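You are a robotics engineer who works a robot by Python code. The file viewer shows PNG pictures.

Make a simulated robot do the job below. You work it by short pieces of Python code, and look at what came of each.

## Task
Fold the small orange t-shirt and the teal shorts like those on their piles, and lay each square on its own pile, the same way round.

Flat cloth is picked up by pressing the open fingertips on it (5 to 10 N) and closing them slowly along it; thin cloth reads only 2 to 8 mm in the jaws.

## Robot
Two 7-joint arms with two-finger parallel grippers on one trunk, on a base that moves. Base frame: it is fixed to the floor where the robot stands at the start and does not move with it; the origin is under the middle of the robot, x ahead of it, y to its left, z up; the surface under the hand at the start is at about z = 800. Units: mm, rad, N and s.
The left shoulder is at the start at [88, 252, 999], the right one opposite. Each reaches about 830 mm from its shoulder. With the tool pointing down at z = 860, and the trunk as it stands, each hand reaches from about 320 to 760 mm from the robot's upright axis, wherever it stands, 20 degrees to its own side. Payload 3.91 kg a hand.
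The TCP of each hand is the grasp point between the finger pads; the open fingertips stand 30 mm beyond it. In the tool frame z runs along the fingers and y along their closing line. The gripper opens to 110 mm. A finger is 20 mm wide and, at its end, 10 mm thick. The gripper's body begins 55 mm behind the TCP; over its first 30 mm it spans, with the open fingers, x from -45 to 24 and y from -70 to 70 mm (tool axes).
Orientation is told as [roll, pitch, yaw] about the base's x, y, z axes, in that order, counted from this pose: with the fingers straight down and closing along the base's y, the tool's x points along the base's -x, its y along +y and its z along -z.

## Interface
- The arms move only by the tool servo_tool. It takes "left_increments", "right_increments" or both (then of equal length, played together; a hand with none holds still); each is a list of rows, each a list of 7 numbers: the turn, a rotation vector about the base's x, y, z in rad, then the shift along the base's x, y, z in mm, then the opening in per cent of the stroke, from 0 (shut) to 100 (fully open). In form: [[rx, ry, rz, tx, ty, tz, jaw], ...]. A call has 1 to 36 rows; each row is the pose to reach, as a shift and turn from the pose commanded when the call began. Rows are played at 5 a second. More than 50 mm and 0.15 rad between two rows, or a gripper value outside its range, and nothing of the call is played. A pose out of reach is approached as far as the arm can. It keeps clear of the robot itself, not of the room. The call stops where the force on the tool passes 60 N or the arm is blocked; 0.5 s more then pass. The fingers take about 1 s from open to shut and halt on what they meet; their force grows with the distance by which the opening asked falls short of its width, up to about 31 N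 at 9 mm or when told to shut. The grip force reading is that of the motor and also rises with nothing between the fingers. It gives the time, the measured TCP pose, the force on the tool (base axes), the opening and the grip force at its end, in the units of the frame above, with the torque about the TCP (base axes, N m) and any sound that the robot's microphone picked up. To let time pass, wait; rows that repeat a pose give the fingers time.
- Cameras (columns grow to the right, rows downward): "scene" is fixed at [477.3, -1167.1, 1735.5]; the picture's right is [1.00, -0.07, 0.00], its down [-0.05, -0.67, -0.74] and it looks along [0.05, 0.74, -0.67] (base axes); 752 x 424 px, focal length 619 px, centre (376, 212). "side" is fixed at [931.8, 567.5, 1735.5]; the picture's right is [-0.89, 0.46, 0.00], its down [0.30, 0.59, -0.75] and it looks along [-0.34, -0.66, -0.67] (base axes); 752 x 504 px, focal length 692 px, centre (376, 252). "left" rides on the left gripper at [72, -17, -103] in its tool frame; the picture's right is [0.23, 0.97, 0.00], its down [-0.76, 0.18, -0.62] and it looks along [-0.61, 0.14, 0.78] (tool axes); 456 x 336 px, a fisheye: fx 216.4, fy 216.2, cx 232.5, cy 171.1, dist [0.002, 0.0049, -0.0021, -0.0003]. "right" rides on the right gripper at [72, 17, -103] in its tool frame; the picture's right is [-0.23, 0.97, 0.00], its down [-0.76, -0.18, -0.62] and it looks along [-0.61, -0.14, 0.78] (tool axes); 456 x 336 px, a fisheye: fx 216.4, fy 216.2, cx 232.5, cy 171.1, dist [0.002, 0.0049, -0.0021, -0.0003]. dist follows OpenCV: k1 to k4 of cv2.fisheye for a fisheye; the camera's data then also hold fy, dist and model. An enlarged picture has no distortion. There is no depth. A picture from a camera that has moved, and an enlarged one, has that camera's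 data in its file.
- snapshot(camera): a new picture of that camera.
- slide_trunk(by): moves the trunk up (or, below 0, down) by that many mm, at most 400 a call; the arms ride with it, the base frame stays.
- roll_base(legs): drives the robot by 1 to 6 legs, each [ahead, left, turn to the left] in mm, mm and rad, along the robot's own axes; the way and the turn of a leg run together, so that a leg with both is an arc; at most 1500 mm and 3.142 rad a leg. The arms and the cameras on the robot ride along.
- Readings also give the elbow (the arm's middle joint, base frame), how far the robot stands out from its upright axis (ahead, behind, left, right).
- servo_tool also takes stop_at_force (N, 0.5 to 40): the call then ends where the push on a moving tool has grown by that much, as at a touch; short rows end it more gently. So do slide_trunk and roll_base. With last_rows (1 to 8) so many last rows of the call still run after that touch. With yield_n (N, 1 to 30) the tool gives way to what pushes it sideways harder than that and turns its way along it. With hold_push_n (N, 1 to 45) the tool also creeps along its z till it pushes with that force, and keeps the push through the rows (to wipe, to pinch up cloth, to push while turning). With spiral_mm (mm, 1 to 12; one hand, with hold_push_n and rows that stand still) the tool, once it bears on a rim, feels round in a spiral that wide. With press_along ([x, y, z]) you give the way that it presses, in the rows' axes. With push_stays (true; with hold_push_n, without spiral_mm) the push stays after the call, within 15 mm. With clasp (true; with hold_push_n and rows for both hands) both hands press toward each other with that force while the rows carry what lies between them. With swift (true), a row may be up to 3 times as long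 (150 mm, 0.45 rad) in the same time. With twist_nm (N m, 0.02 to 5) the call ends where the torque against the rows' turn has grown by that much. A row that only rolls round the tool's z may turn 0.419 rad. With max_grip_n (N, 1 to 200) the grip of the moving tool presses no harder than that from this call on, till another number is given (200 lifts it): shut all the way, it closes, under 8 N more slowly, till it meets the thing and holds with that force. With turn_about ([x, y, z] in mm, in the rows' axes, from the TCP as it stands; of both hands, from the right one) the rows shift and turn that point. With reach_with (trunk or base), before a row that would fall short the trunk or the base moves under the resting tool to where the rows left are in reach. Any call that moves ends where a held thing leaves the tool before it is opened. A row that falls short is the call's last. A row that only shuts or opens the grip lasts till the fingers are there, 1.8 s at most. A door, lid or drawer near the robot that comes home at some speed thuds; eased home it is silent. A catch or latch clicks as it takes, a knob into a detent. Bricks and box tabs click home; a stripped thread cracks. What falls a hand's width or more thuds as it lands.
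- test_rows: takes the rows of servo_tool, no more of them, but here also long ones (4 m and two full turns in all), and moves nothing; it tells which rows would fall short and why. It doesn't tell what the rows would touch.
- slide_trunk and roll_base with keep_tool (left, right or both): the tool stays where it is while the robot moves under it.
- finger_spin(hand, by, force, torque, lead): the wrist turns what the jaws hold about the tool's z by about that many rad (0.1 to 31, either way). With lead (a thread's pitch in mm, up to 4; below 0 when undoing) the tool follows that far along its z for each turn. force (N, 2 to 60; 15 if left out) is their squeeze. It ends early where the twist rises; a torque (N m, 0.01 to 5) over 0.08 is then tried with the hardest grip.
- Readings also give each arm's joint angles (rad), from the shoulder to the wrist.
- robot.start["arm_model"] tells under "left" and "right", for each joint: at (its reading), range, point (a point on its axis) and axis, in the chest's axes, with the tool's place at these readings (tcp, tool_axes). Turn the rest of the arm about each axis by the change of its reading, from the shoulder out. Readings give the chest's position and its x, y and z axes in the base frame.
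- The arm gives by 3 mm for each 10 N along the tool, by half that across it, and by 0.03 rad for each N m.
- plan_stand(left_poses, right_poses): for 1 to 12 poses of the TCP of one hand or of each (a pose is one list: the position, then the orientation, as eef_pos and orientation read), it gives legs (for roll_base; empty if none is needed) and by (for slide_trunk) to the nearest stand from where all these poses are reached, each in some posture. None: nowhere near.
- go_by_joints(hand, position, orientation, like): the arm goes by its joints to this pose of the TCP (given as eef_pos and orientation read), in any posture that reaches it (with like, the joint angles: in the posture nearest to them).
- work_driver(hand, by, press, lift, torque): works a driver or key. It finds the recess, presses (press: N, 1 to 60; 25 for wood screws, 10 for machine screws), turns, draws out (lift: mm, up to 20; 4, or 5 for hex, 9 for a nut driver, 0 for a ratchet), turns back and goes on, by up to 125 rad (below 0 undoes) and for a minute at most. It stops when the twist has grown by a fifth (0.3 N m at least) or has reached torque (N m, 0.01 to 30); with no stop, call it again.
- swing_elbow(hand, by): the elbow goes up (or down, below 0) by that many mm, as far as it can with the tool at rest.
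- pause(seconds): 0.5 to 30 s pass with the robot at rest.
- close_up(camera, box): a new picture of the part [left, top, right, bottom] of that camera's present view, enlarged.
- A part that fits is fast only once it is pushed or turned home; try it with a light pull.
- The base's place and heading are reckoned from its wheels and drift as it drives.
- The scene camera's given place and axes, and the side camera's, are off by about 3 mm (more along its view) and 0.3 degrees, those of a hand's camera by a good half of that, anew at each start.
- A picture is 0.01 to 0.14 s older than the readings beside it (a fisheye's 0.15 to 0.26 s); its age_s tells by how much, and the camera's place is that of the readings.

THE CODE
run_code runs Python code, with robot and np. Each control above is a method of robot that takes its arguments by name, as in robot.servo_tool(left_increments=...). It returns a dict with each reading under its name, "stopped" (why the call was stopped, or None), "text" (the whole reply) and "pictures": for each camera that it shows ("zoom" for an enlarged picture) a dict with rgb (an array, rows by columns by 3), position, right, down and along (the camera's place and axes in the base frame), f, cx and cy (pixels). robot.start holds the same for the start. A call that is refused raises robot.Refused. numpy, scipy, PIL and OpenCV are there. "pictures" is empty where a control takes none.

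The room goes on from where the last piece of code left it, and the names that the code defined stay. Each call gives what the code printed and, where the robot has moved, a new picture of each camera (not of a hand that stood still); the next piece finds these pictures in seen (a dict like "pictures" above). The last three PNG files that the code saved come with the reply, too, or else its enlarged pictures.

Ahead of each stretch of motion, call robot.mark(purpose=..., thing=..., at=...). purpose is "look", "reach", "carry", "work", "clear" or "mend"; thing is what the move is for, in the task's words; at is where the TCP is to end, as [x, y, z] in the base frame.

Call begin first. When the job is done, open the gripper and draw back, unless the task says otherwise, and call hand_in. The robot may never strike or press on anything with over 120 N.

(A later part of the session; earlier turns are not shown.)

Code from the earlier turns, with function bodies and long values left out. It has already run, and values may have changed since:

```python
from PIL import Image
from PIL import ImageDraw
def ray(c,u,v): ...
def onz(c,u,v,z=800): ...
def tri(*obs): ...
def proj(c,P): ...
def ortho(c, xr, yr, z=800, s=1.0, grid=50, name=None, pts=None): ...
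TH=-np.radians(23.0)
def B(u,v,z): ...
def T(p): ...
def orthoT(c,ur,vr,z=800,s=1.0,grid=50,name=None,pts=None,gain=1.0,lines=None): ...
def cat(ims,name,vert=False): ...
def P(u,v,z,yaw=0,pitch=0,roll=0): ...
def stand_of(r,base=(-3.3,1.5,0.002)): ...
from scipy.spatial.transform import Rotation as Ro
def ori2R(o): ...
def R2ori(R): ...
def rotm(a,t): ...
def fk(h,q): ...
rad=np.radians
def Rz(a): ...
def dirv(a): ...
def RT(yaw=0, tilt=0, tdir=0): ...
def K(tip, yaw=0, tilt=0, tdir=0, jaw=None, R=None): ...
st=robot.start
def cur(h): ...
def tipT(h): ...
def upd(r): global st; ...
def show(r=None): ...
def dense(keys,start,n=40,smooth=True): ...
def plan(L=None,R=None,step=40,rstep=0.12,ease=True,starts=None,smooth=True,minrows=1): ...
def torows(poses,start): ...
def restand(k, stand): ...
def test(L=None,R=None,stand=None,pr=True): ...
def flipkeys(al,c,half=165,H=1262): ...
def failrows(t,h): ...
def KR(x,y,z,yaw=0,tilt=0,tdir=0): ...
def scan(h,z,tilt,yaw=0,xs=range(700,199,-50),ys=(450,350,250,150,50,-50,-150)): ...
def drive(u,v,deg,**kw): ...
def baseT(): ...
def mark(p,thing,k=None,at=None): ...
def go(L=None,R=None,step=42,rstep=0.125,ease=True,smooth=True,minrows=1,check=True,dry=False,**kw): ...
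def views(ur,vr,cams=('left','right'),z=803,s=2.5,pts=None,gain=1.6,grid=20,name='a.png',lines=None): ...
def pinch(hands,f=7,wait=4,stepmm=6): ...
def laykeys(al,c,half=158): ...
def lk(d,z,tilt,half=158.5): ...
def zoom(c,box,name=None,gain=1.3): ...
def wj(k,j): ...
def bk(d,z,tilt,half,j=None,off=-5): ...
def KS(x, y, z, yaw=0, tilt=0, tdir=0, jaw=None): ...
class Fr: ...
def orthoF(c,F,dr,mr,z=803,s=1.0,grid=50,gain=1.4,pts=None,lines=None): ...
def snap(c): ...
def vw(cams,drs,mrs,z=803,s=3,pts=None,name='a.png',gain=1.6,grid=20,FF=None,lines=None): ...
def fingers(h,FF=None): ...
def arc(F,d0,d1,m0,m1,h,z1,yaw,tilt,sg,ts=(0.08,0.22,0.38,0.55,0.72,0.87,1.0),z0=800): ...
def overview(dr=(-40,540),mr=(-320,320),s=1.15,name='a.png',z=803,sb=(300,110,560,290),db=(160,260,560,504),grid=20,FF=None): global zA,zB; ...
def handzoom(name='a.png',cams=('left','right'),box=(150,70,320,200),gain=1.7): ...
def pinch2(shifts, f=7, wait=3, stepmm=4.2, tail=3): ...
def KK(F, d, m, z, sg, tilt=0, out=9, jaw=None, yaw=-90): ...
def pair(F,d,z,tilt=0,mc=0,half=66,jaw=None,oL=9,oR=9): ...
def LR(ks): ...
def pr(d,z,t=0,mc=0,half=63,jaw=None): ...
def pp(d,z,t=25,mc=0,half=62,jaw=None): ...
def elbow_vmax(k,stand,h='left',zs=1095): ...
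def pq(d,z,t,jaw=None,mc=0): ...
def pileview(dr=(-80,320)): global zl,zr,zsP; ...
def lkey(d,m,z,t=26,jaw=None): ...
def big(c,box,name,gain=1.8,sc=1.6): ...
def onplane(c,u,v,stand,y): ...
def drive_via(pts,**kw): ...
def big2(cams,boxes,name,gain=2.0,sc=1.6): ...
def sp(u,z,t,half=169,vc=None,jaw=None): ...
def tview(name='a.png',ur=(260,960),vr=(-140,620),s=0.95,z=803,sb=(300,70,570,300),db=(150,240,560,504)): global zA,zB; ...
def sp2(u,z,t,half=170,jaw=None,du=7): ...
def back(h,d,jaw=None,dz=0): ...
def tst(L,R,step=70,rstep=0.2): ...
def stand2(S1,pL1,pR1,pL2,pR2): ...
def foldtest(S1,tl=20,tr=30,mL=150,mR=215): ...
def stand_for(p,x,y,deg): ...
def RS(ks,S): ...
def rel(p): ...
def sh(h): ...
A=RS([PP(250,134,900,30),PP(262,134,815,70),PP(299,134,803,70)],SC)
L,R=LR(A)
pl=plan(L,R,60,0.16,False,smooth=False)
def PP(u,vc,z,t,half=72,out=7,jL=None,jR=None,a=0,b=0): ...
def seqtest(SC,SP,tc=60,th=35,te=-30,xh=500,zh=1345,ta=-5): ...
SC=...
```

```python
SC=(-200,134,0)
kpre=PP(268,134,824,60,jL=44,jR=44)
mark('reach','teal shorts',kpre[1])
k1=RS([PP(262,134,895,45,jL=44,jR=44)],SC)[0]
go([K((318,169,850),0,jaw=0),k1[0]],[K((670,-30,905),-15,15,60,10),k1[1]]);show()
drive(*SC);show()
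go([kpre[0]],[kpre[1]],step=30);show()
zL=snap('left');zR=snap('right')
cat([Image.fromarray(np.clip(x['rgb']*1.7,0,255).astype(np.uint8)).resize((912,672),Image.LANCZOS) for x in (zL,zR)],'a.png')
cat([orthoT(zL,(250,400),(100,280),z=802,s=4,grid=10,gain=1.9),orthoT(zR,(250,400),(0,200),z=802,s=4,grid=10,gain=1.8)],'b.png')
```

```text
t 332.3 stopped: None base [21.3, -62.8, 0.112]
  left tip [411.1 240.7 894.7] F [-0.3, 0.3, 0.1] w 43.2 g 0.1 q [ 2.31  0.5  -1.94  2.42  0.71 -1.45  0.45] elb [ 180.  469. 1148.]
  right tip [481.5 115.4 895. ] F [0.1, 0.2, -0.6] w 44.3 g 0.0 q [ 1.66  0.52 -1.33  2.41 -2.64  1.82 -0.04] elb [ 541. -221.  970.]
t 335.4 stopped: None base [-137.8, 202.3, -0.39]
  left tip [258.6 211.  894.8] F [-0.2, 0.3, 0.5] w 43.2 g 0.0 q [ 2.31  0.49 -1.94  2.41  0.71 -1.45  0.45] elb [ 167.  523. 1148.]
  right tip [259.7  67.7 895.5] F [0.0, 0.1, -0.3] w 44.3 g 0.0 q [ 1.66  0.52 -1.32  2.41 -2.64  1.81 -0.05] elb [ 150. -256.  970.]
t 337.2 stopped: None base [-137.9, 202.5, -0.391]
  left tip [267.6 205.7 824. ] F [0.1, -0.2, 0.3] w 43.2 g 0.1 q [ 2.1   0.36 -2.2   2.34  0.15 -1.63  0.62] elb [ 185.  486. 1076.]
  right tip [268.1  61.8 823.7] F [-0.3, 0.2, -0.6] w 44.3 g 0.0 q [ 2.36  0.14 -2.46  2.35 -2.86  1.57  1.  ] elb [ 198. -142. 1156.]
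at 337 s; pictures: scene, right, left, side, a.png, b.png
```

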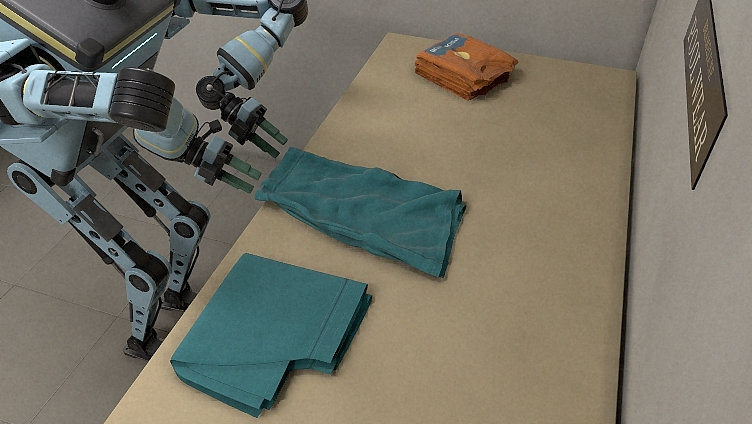

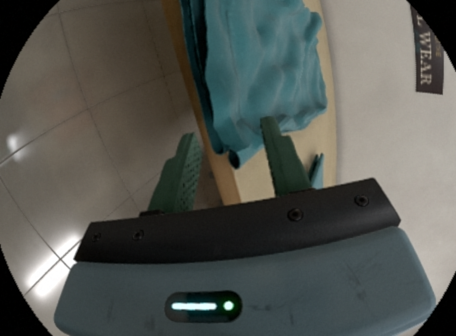

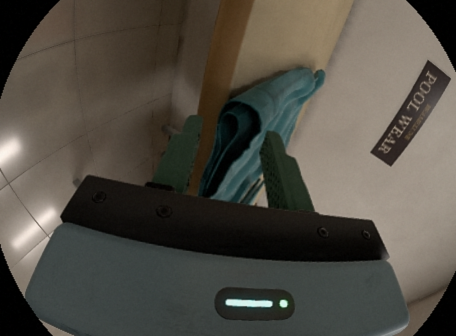

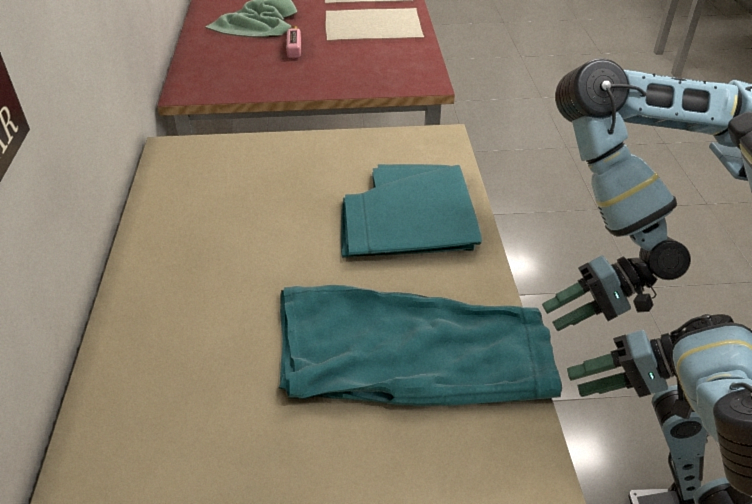

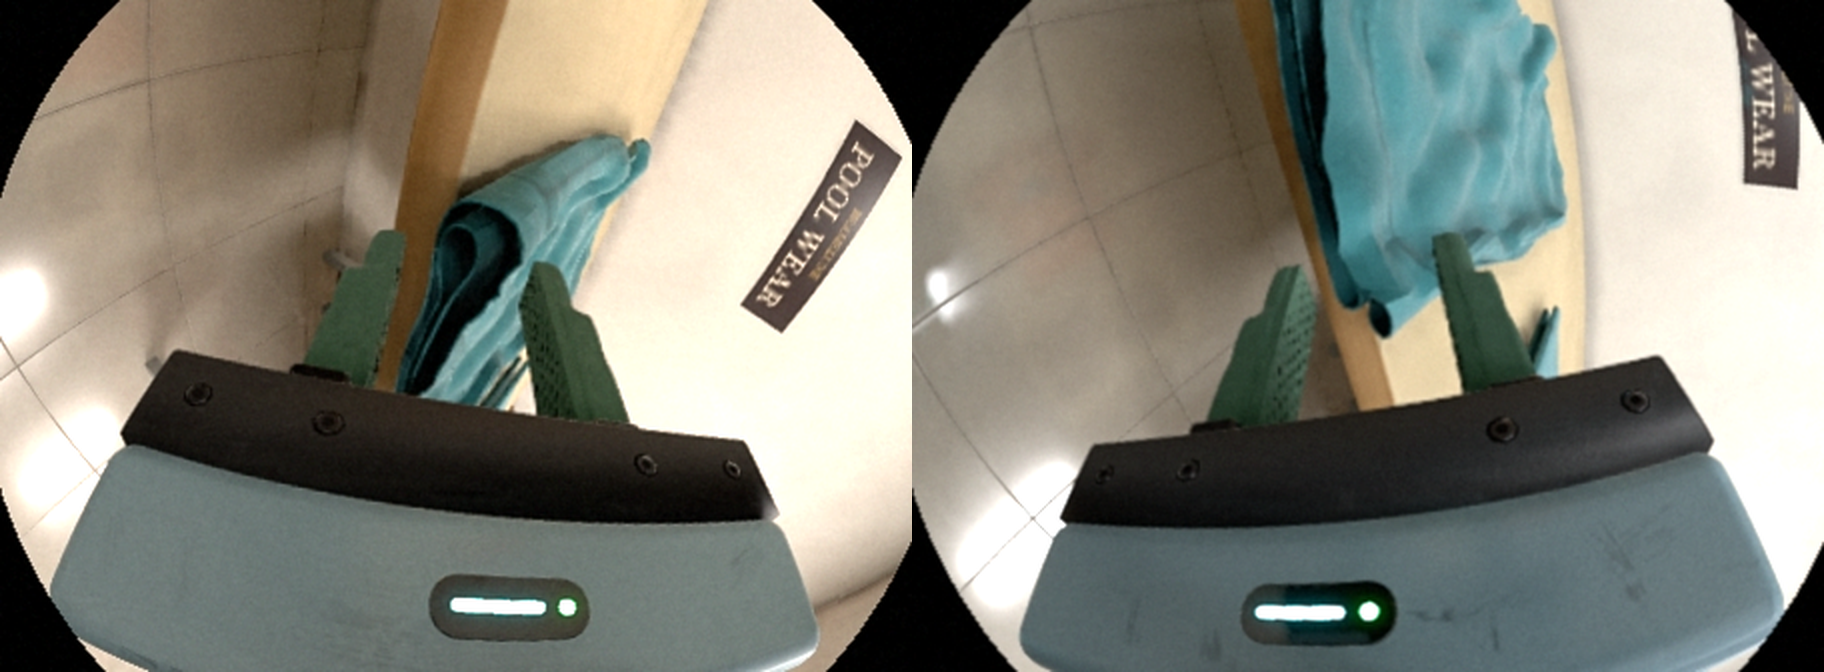

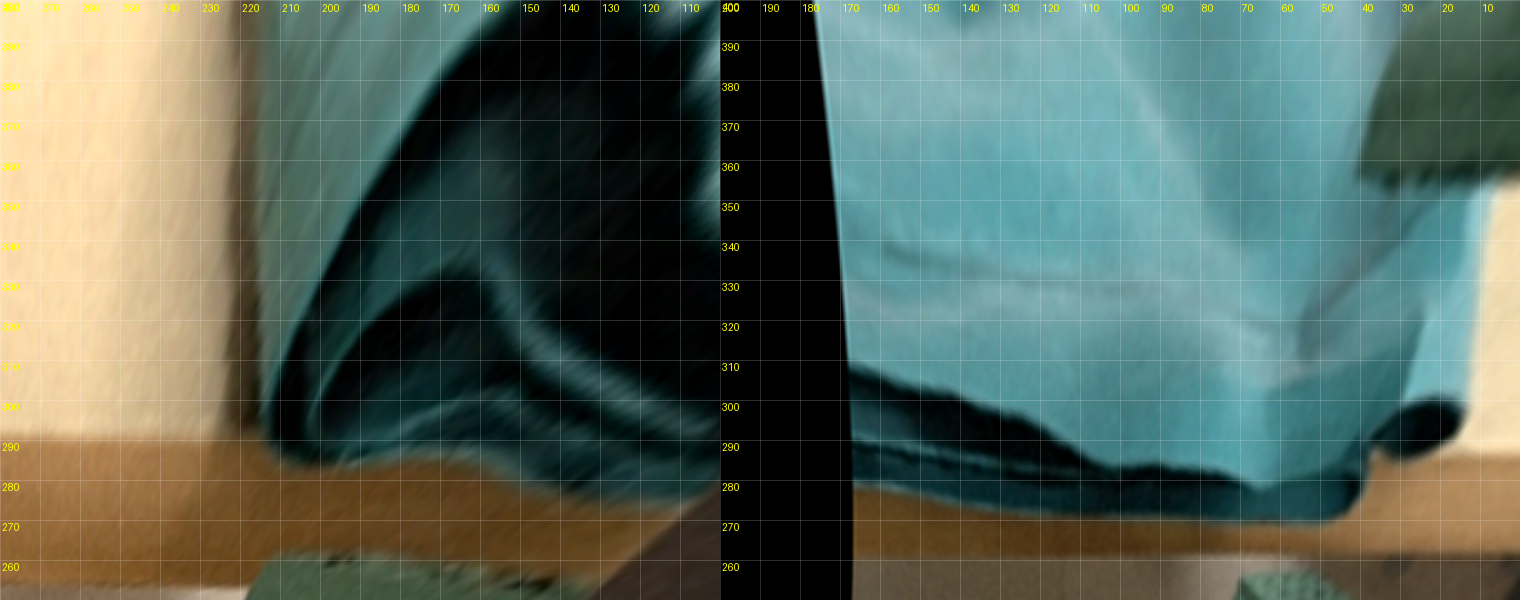

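```python
def ftips(h):
    p,R_,j=cur(h);w=st[h+'_gripper_width'];P=[]
    for s in(-1,1):
        for x in(-10,10):
            for y in(0,10): P.append(p+R_@np.array([x,s*(w/2+y),30]))
    return P
def ov(c,pts,lines=(),gain=1.7,sc=None,size=850):
    im=Image.fromarray(np.clip(c['rgb']*gain,0,255).astype(np.uint8));s=size/im.size[0];im=im.resize((size,int(im.size[1]*s)),Image.LANCZOS);d=ImageDraw.Draw(im)
    for p in pts:
        u,v=proj(c,np.array(p))*s;d.ellipse([u-2,v-2,u+2,v+2],fill=(255,0,0))
    for l in lines:
        q=proj(c,np.array(l))*s;d.line([tuple(x) for x in q],fill=(0,0,255))
    return im
pts=ftips('left')+ftips('right')
ln=[[B(u,v,800) for v in np.linspace(-20,280,16)] for u in(290,300)]
z1=zoom('scene',(215,115,315,215));z2=zoom('side',(500,280,630,410))
cat([ov(z1,pts,ln),ov(z2,pts,ln)],'a.png')
z3=zoom('right',(140,60,320,220));z4=zoom('left',(140,60,320,220))
cat([ov(z4,pts,ln),ov(z3,pts,ln)],'b.png')
```

```text
at 337 s; pictures: a.png, b.png
```

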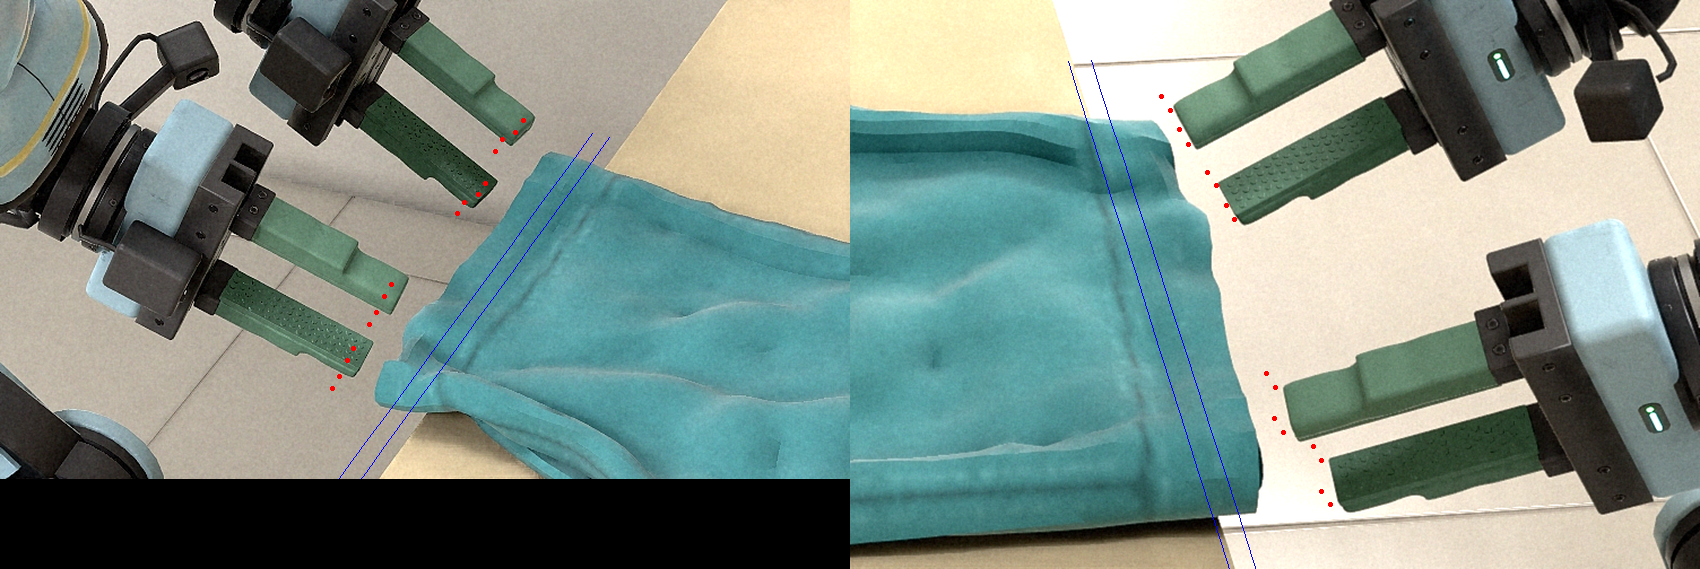

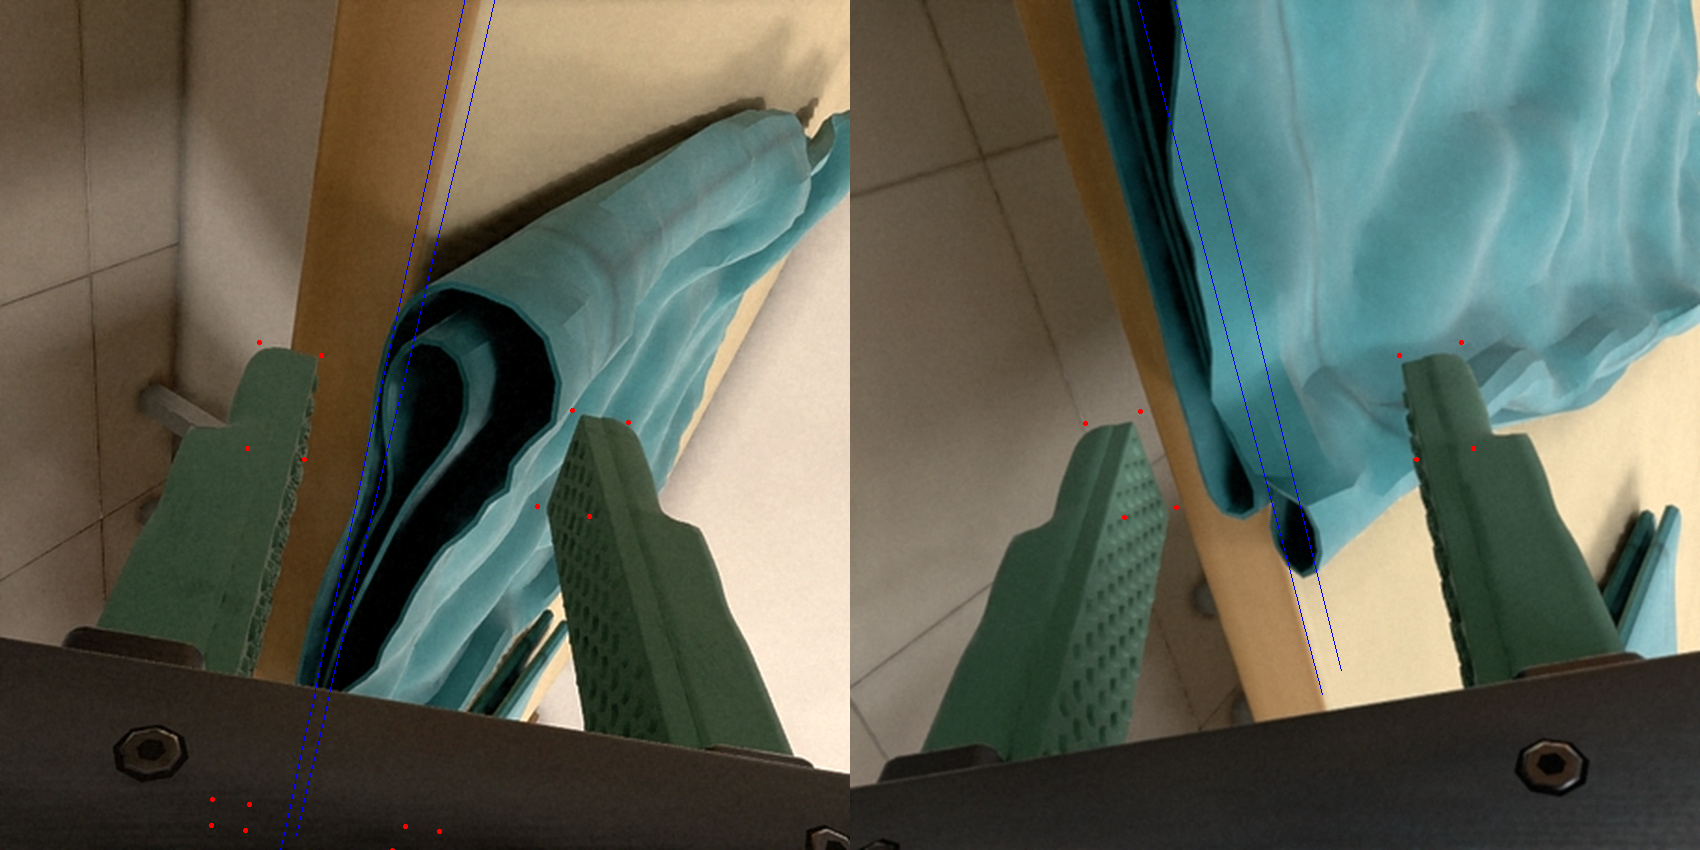

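```python
def P1(h,u,v,z,t,jaw=None,out=7):
    sg=1 if h=='left' else -1
    return K((u,v,z),R=Rz(TH)@Ro.from_rotvec([0,-rad(t),0]).as_matrix()@Rz(-TH)@RT(-90,out,-sg*90),jaw=jaw)
Ls=[P1('left',280,200,812,60,62),P1('left',301,199,804,60,62)]
Rs=[P1('right',280,57,809,60,52),P1('right',301,56,802,60,52)]
mark('reach','teal shorts',Rs[-1])
r=go(Ls,Rs,step=12,stop_at_force=5);show()
z3=zoom('right',(140,60,320,220));z4=zoom('left',(140,60,320,220))
cat([ov(z4,[]),ov(z3,[])],'b.png')
z1=zoom('scene',(225,125,315,215));z2=zoom('side',(500,280,620,410))
cat([ov(z1,[]),ov(z2,[])],'a.png')
```

```text
t 339.4 stopped: None base [-137.9, 202.5, -0.39]
  left tip [301.4 199.6 804.1] F [-0.2, 0.4, -0.1] w 63.4 g 0.0 q [ 2.08  0.36 -2.2   2.2   0.14 -1.52  0.61] elb [ 186.  484. 1069.]
  right tip [300.7  57.5 802.3] F [0.1, 0.2, -0.6] w 51.1 g 0.0 q [ 2.4   0.07 -2.56  2.23 -2.86  1.43  1.09] elb [ 197. -122. 1166.]
at 339 s; pictures: scene, right, left, side, b.png, a.png
```

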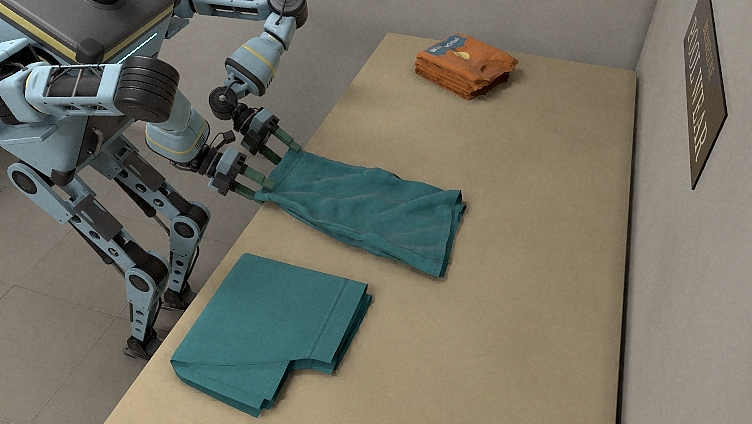

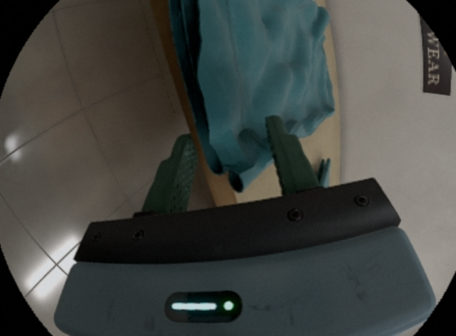

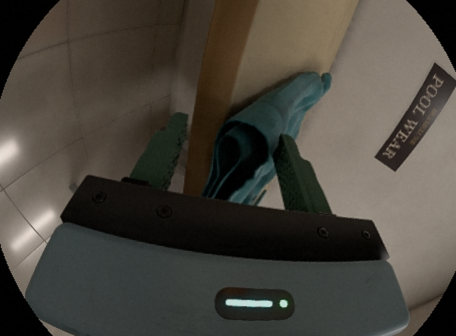

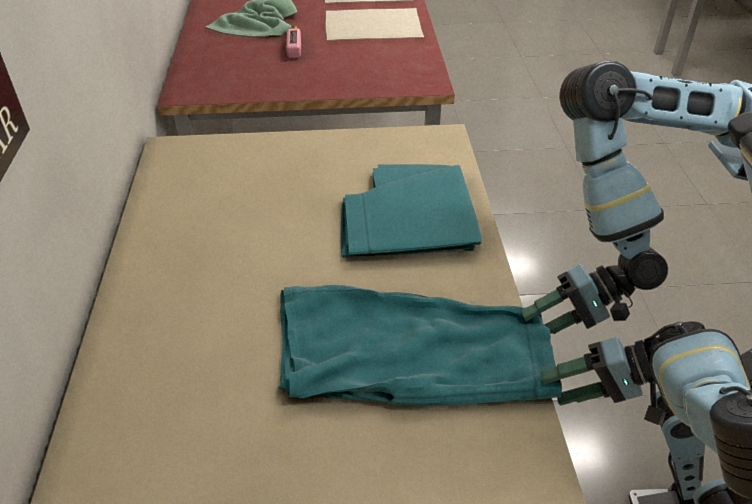

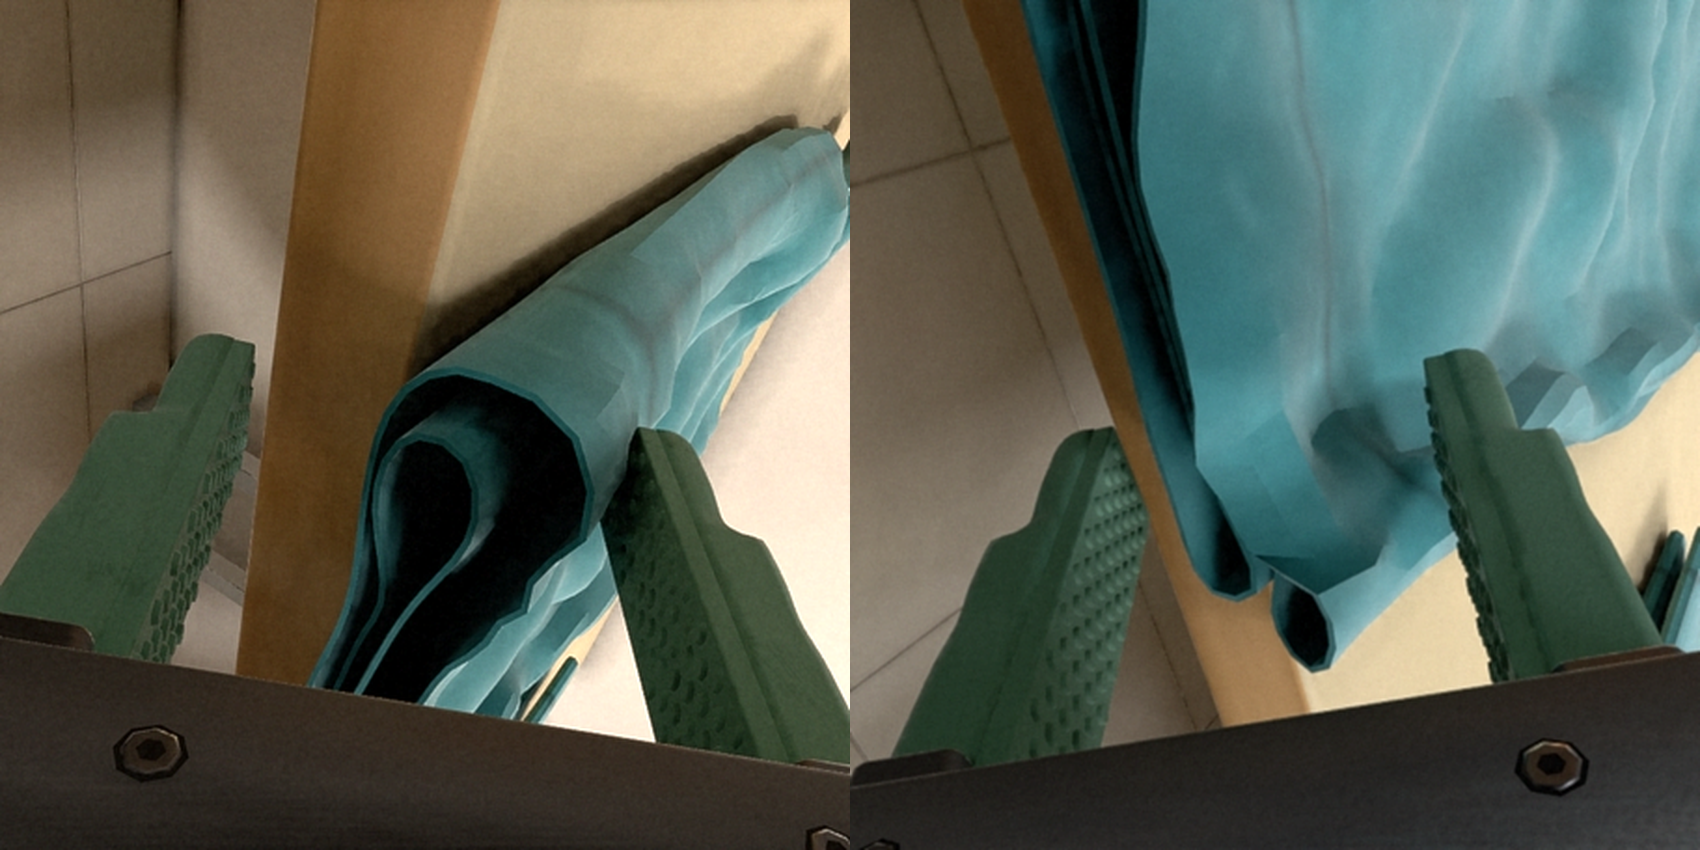

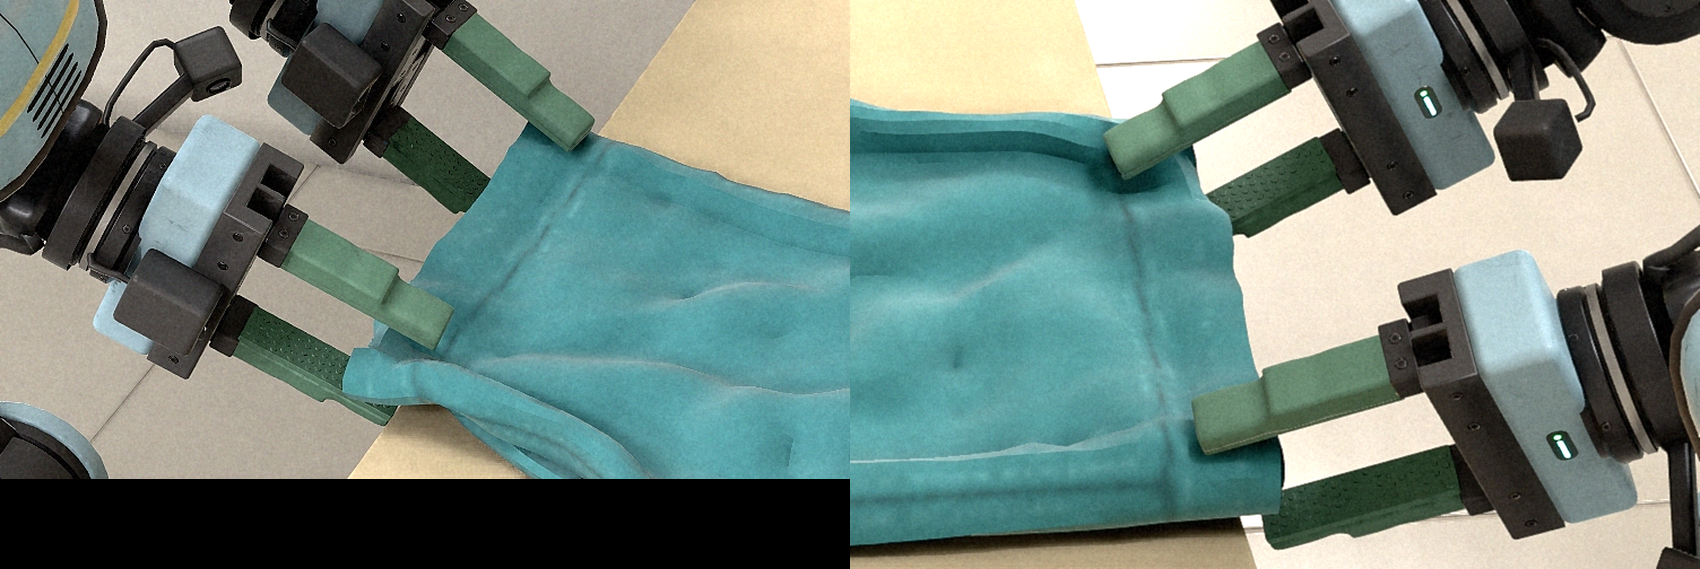

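```python
mark('work','teal shorts',P1('right',280,57,810,57))
go(None,[P1('right',304.5,57,808,59,20),P1('right',305,57,809,59,0)],minrows=7,ease=False,smooth=False)
go(None,[P1('right',305,57,809,59,0)],minrows=2,ease=False);show()
go(None,[P1('right',281,57,810,57,0)],step=9);show()
z3=zoom('right',(140,60,320,220));z4=zoom('left',(140,60,320,220))
cat([ov(z4,[]),ov(z3,[])],'b.png')
z1=zoom('scene',(225,125,315,215));z2=zoom('side',(500,280,620,410))
cat([ov(z1,[]),ov(z2,[])],'a.png')
```

```text
t 342.3 stopped: None base [-137.9, 202.5, -0.39]
  left tip [301.3 199.7 804.2] F [-0.1, 0.2, 0.0] w 63.4 g 0.1 q [ 2.08  0.36 -2.2   2.2   0.13 -1.52  0.61] elb [ 186.  484. 1069.]
  right tip [305.3  55.9 808.8] F [0.1, 0.8, -0.7] w 5.4 g 30.9 q [ 2.42  0.1  -2.55  2.24 -2.86  1.39  1.07] elb [ 195. -129. 1175.]
t 343.6 stopped: None base [-137.9, 202.5, -0.39]
  left tip [301.5 199.7 804.3] F [-0.1, 0.2, 0.1] w 63.4 g 0.1 q [ 2.08  0.36 -2.2   2.2   0.13 -1.52  0.61] elb [ 185.  483. 1069.]
  right tip [281.6  56.8 809.6] F [2.3, -0.2, -0.8] w 5.4 g 31.0 q [ 2.39  0.13 -2.51  2.3  -2.86  1.45  1.03] elb [ 197. -140. 1166.]
at 344 s; pictures: scene, right, side, b.png, a.png
```

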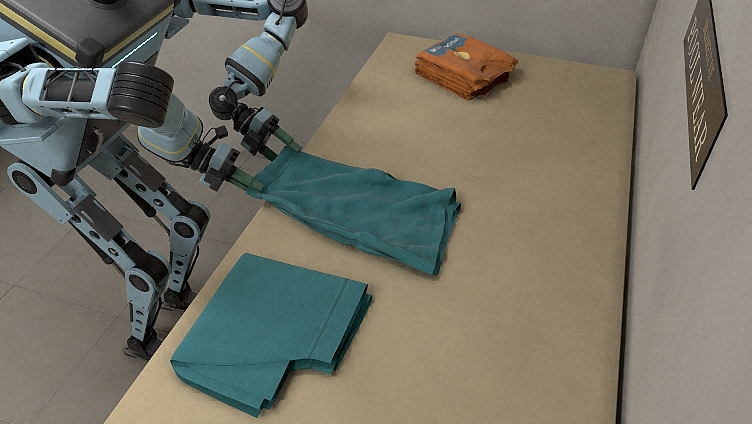

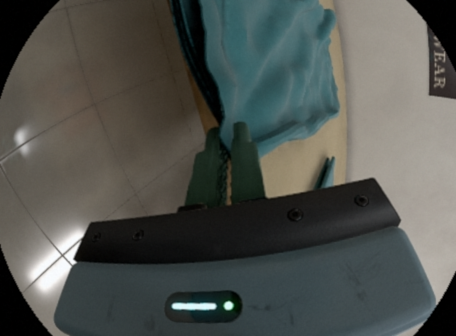

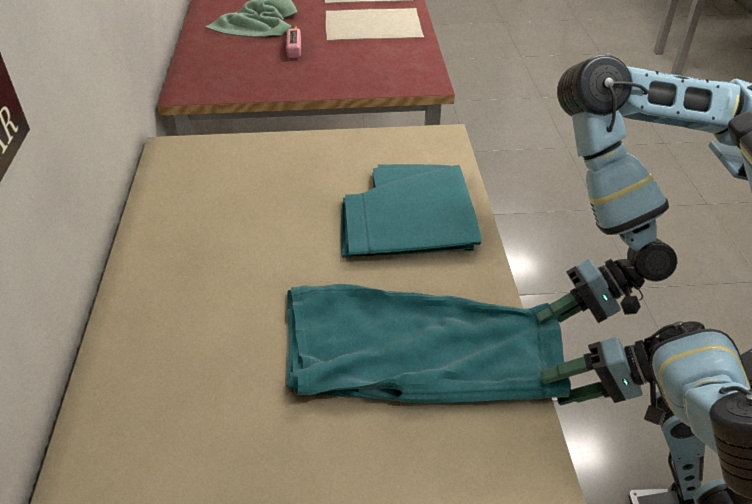

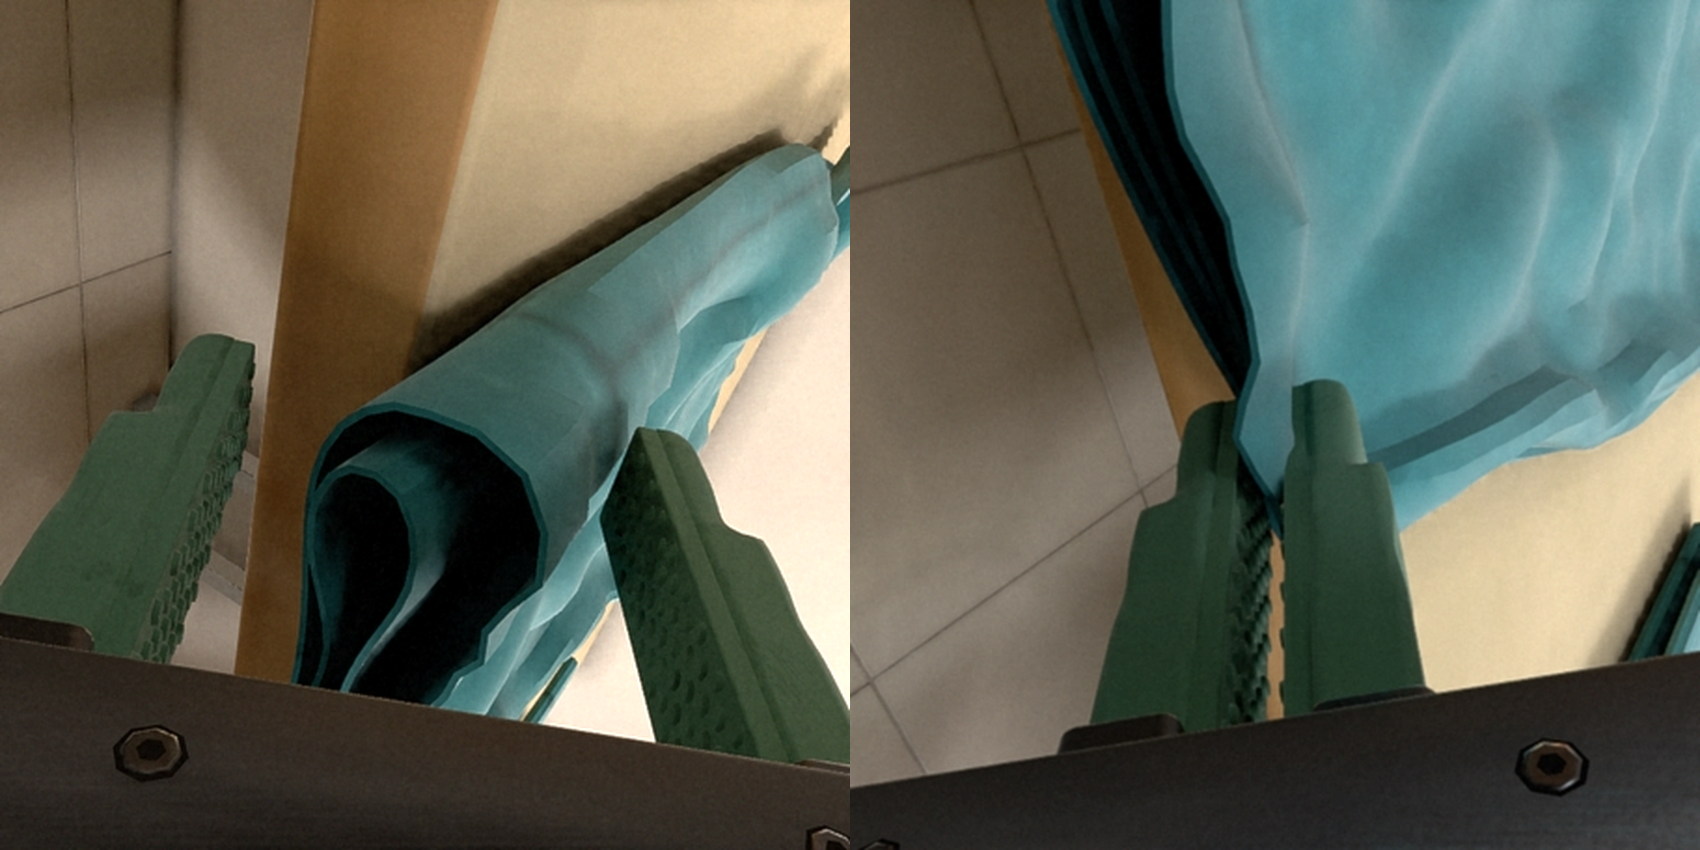

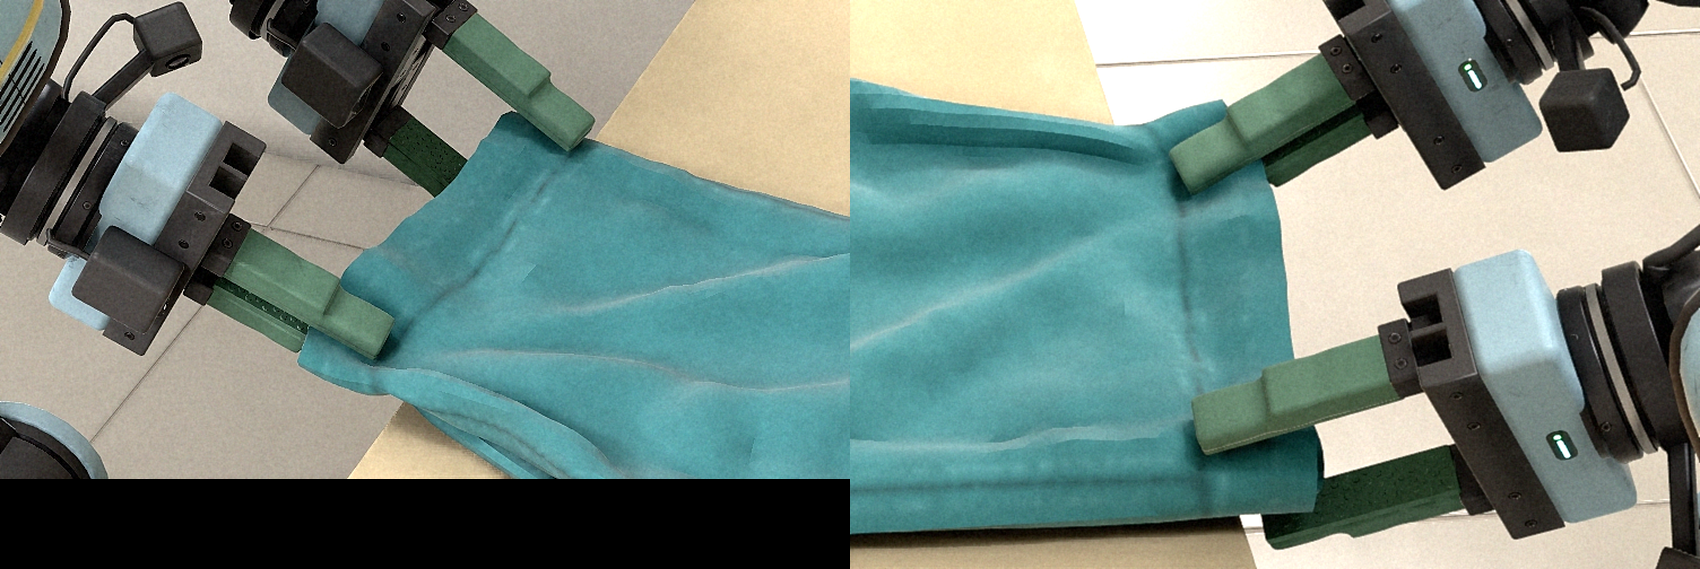

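```python
go([P1('left',301,196,810,60,24),P1('left',300,196,811,60,0)],None,minrows=7,ease=False,smooth=False)
go([P1('left',300,196,811,60,0)],None,minrows=2,ease=False);show()
z3=zoom('right',(140,60,320,220));z4=zoom('left',(140,60,320,220))
cat([ov(z4,[]),ov(z3,[])],'b.png')
z1=zoom('scene',(225,125,315,215));z2=zoom('side',(500,280,620,410))
cat([ov(z1,[]),ov(z2,[])],'a.png')
```

```text
t 346.0 stopped: None base [-137.9, 202.5, -0.391]
  left tip [299.7 195.9 810.4] F [0.6, -0.7, -0.1] w 5.8 g 21.5 q [ 2.08  0.35 -2.19  2.21  0.15 -1.53  0.6 ] elb [ 186.  481. 1071.]
  right tip [281.4  56.7 809.3] F [1.4, -0.2, -0.6] w 5.4 g 30.9 q [ 2.39  0.13 -2.51  2.3  -2.86  1.45  1.03] elb [ 197. -140. 1166.]
at 346 s; pictures: scene, left, side, b.png, a.png
```

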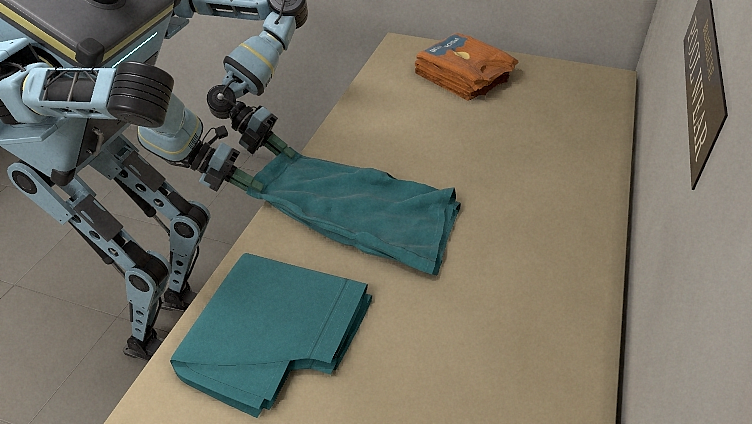

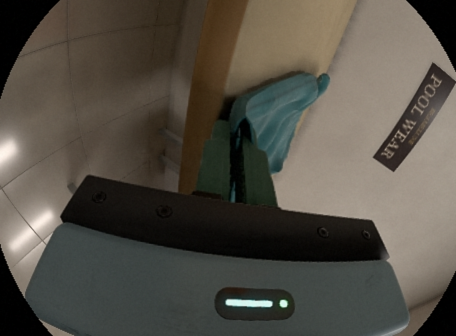

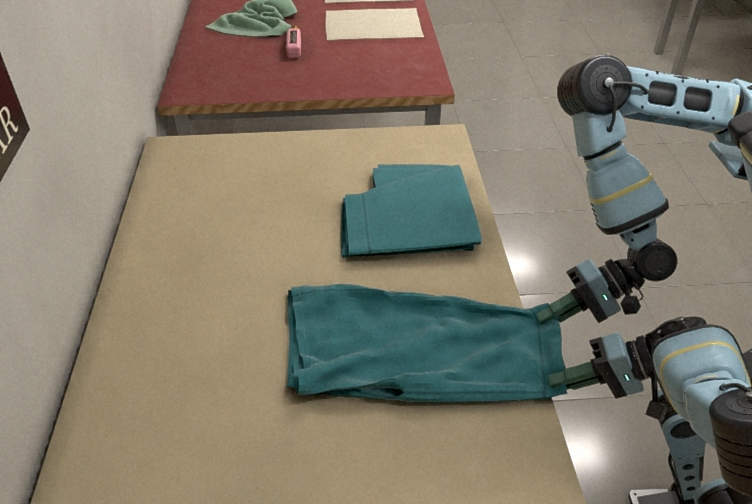

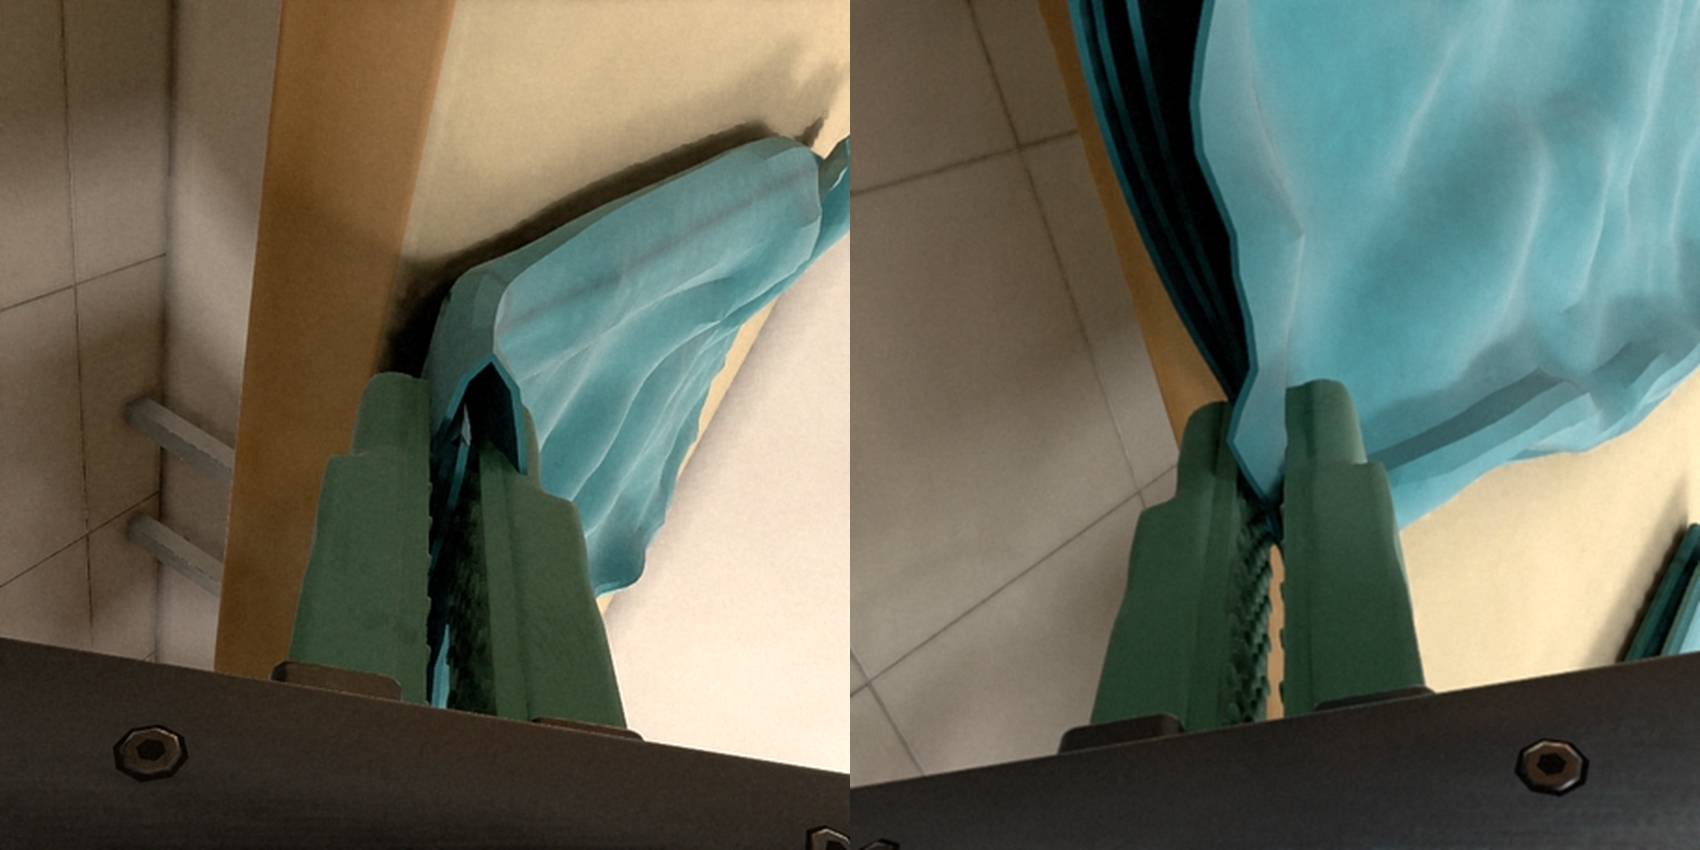

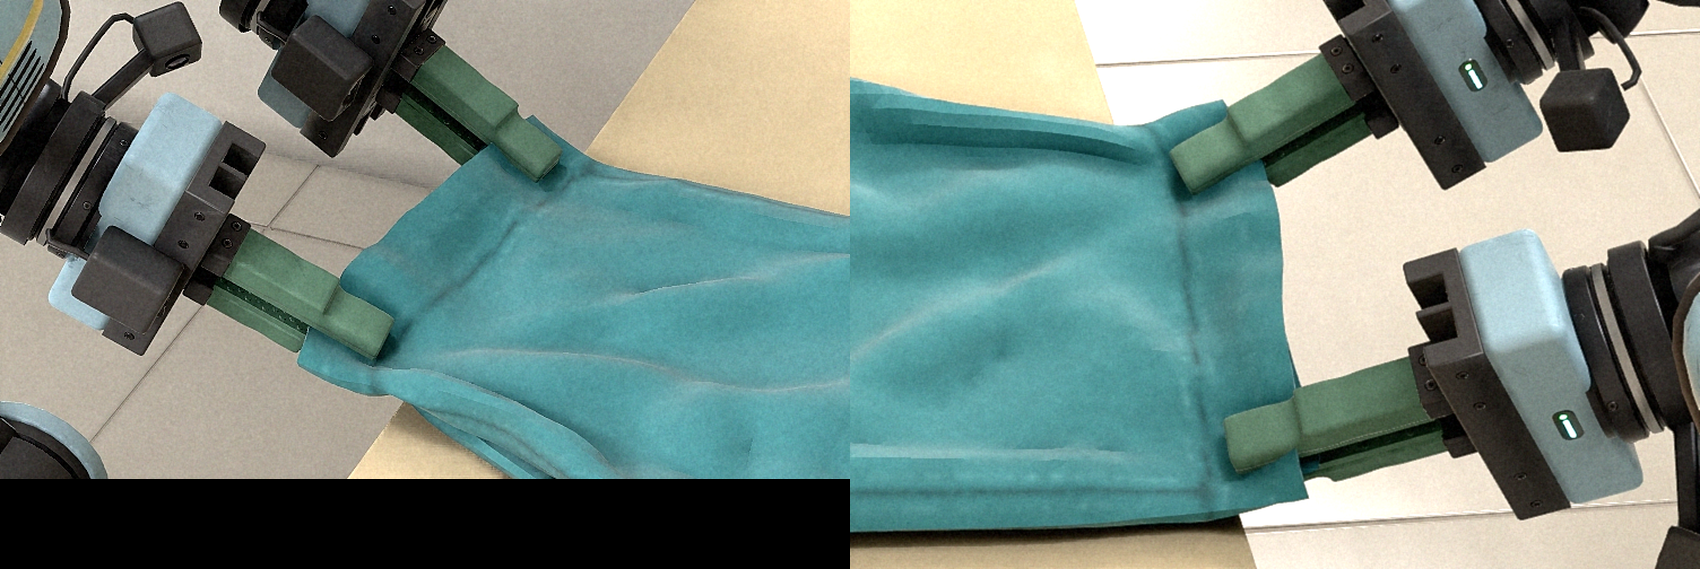

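```python
def PP(u,vc,z,t,half=70.5,oL=1,oR=13,jL=0,jR=0,a=0,b=0):
    res=[]
    M=Rz(TH)@Rz(rad(b))@Ro.from_rotvec([rad(a),0,0]).as_matrix()@Rz(-TH)
    c=B(u,vc,z)
    for sg,j,o in((1,jL,oL),(-1,jR,oR)):
        Rm=Rz(TH)@Ro.from_rotvec([0,-rad(t),0]).as_matrix()@Rz(-TH)@RT(-90,o,-sg*90)
        p,R_,_=K((u,vc+sg*half,z),R=Rm)
        res.append((c+M@(p-c),M@R_,j))
    return tuple(res)
SP=(75,-240,0)
up=[PP(298,127,860,50,b=-5),PP(310,128,1000,42,b=-2,a=2),PP(305,130,1180,36,a=5),PP(298,130,1328,32,a=8)]
lay=[PP(555,-240,1275,26,a=8),PP(350,-240,1075,-5),PP(480,-240,950,-20),PP(585,-240,840,-32)]
L,R=LR(up+RS(lay,SP));print(tst(L,R,50,0.14))
L,R=LR(up)
mark('carry','teal shorts',PP(555,-240,1275,26,a=8)[1])
go(L,R,step=40);show()
z1=zoom('scene',(150,0,400,230));z2=zoom('side',(420,150,752,504))
cat([ov(z1,[],gain=1.9),ov(z2,[],gain=1.9)],'a.png')
```

```text
(25, 'every row is in reach')
t 349.7 stopped: None base [-137.9, 202.5, -0.39]
  left tip [ 297.7  200.  1338.2] F [-0.4, -0.1, -1.3] w 5.8 g 20.8 q [ 2.96  0.16 -1.43  1.13  1.72 -1.94 -0.64] elb [  79.  412. 1350.]
  right tip [ 297.1   60.4 1318.6] F [0.2, 0.5, -1.6] w 5.4 g 31.3 q [ 2.77  0.47 -1.22  1.47 -1.35  1.68 -0.42] elb [ 108. -240. 1295.]
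at 351 s; pictures: scene, right, left, side, a.png
```

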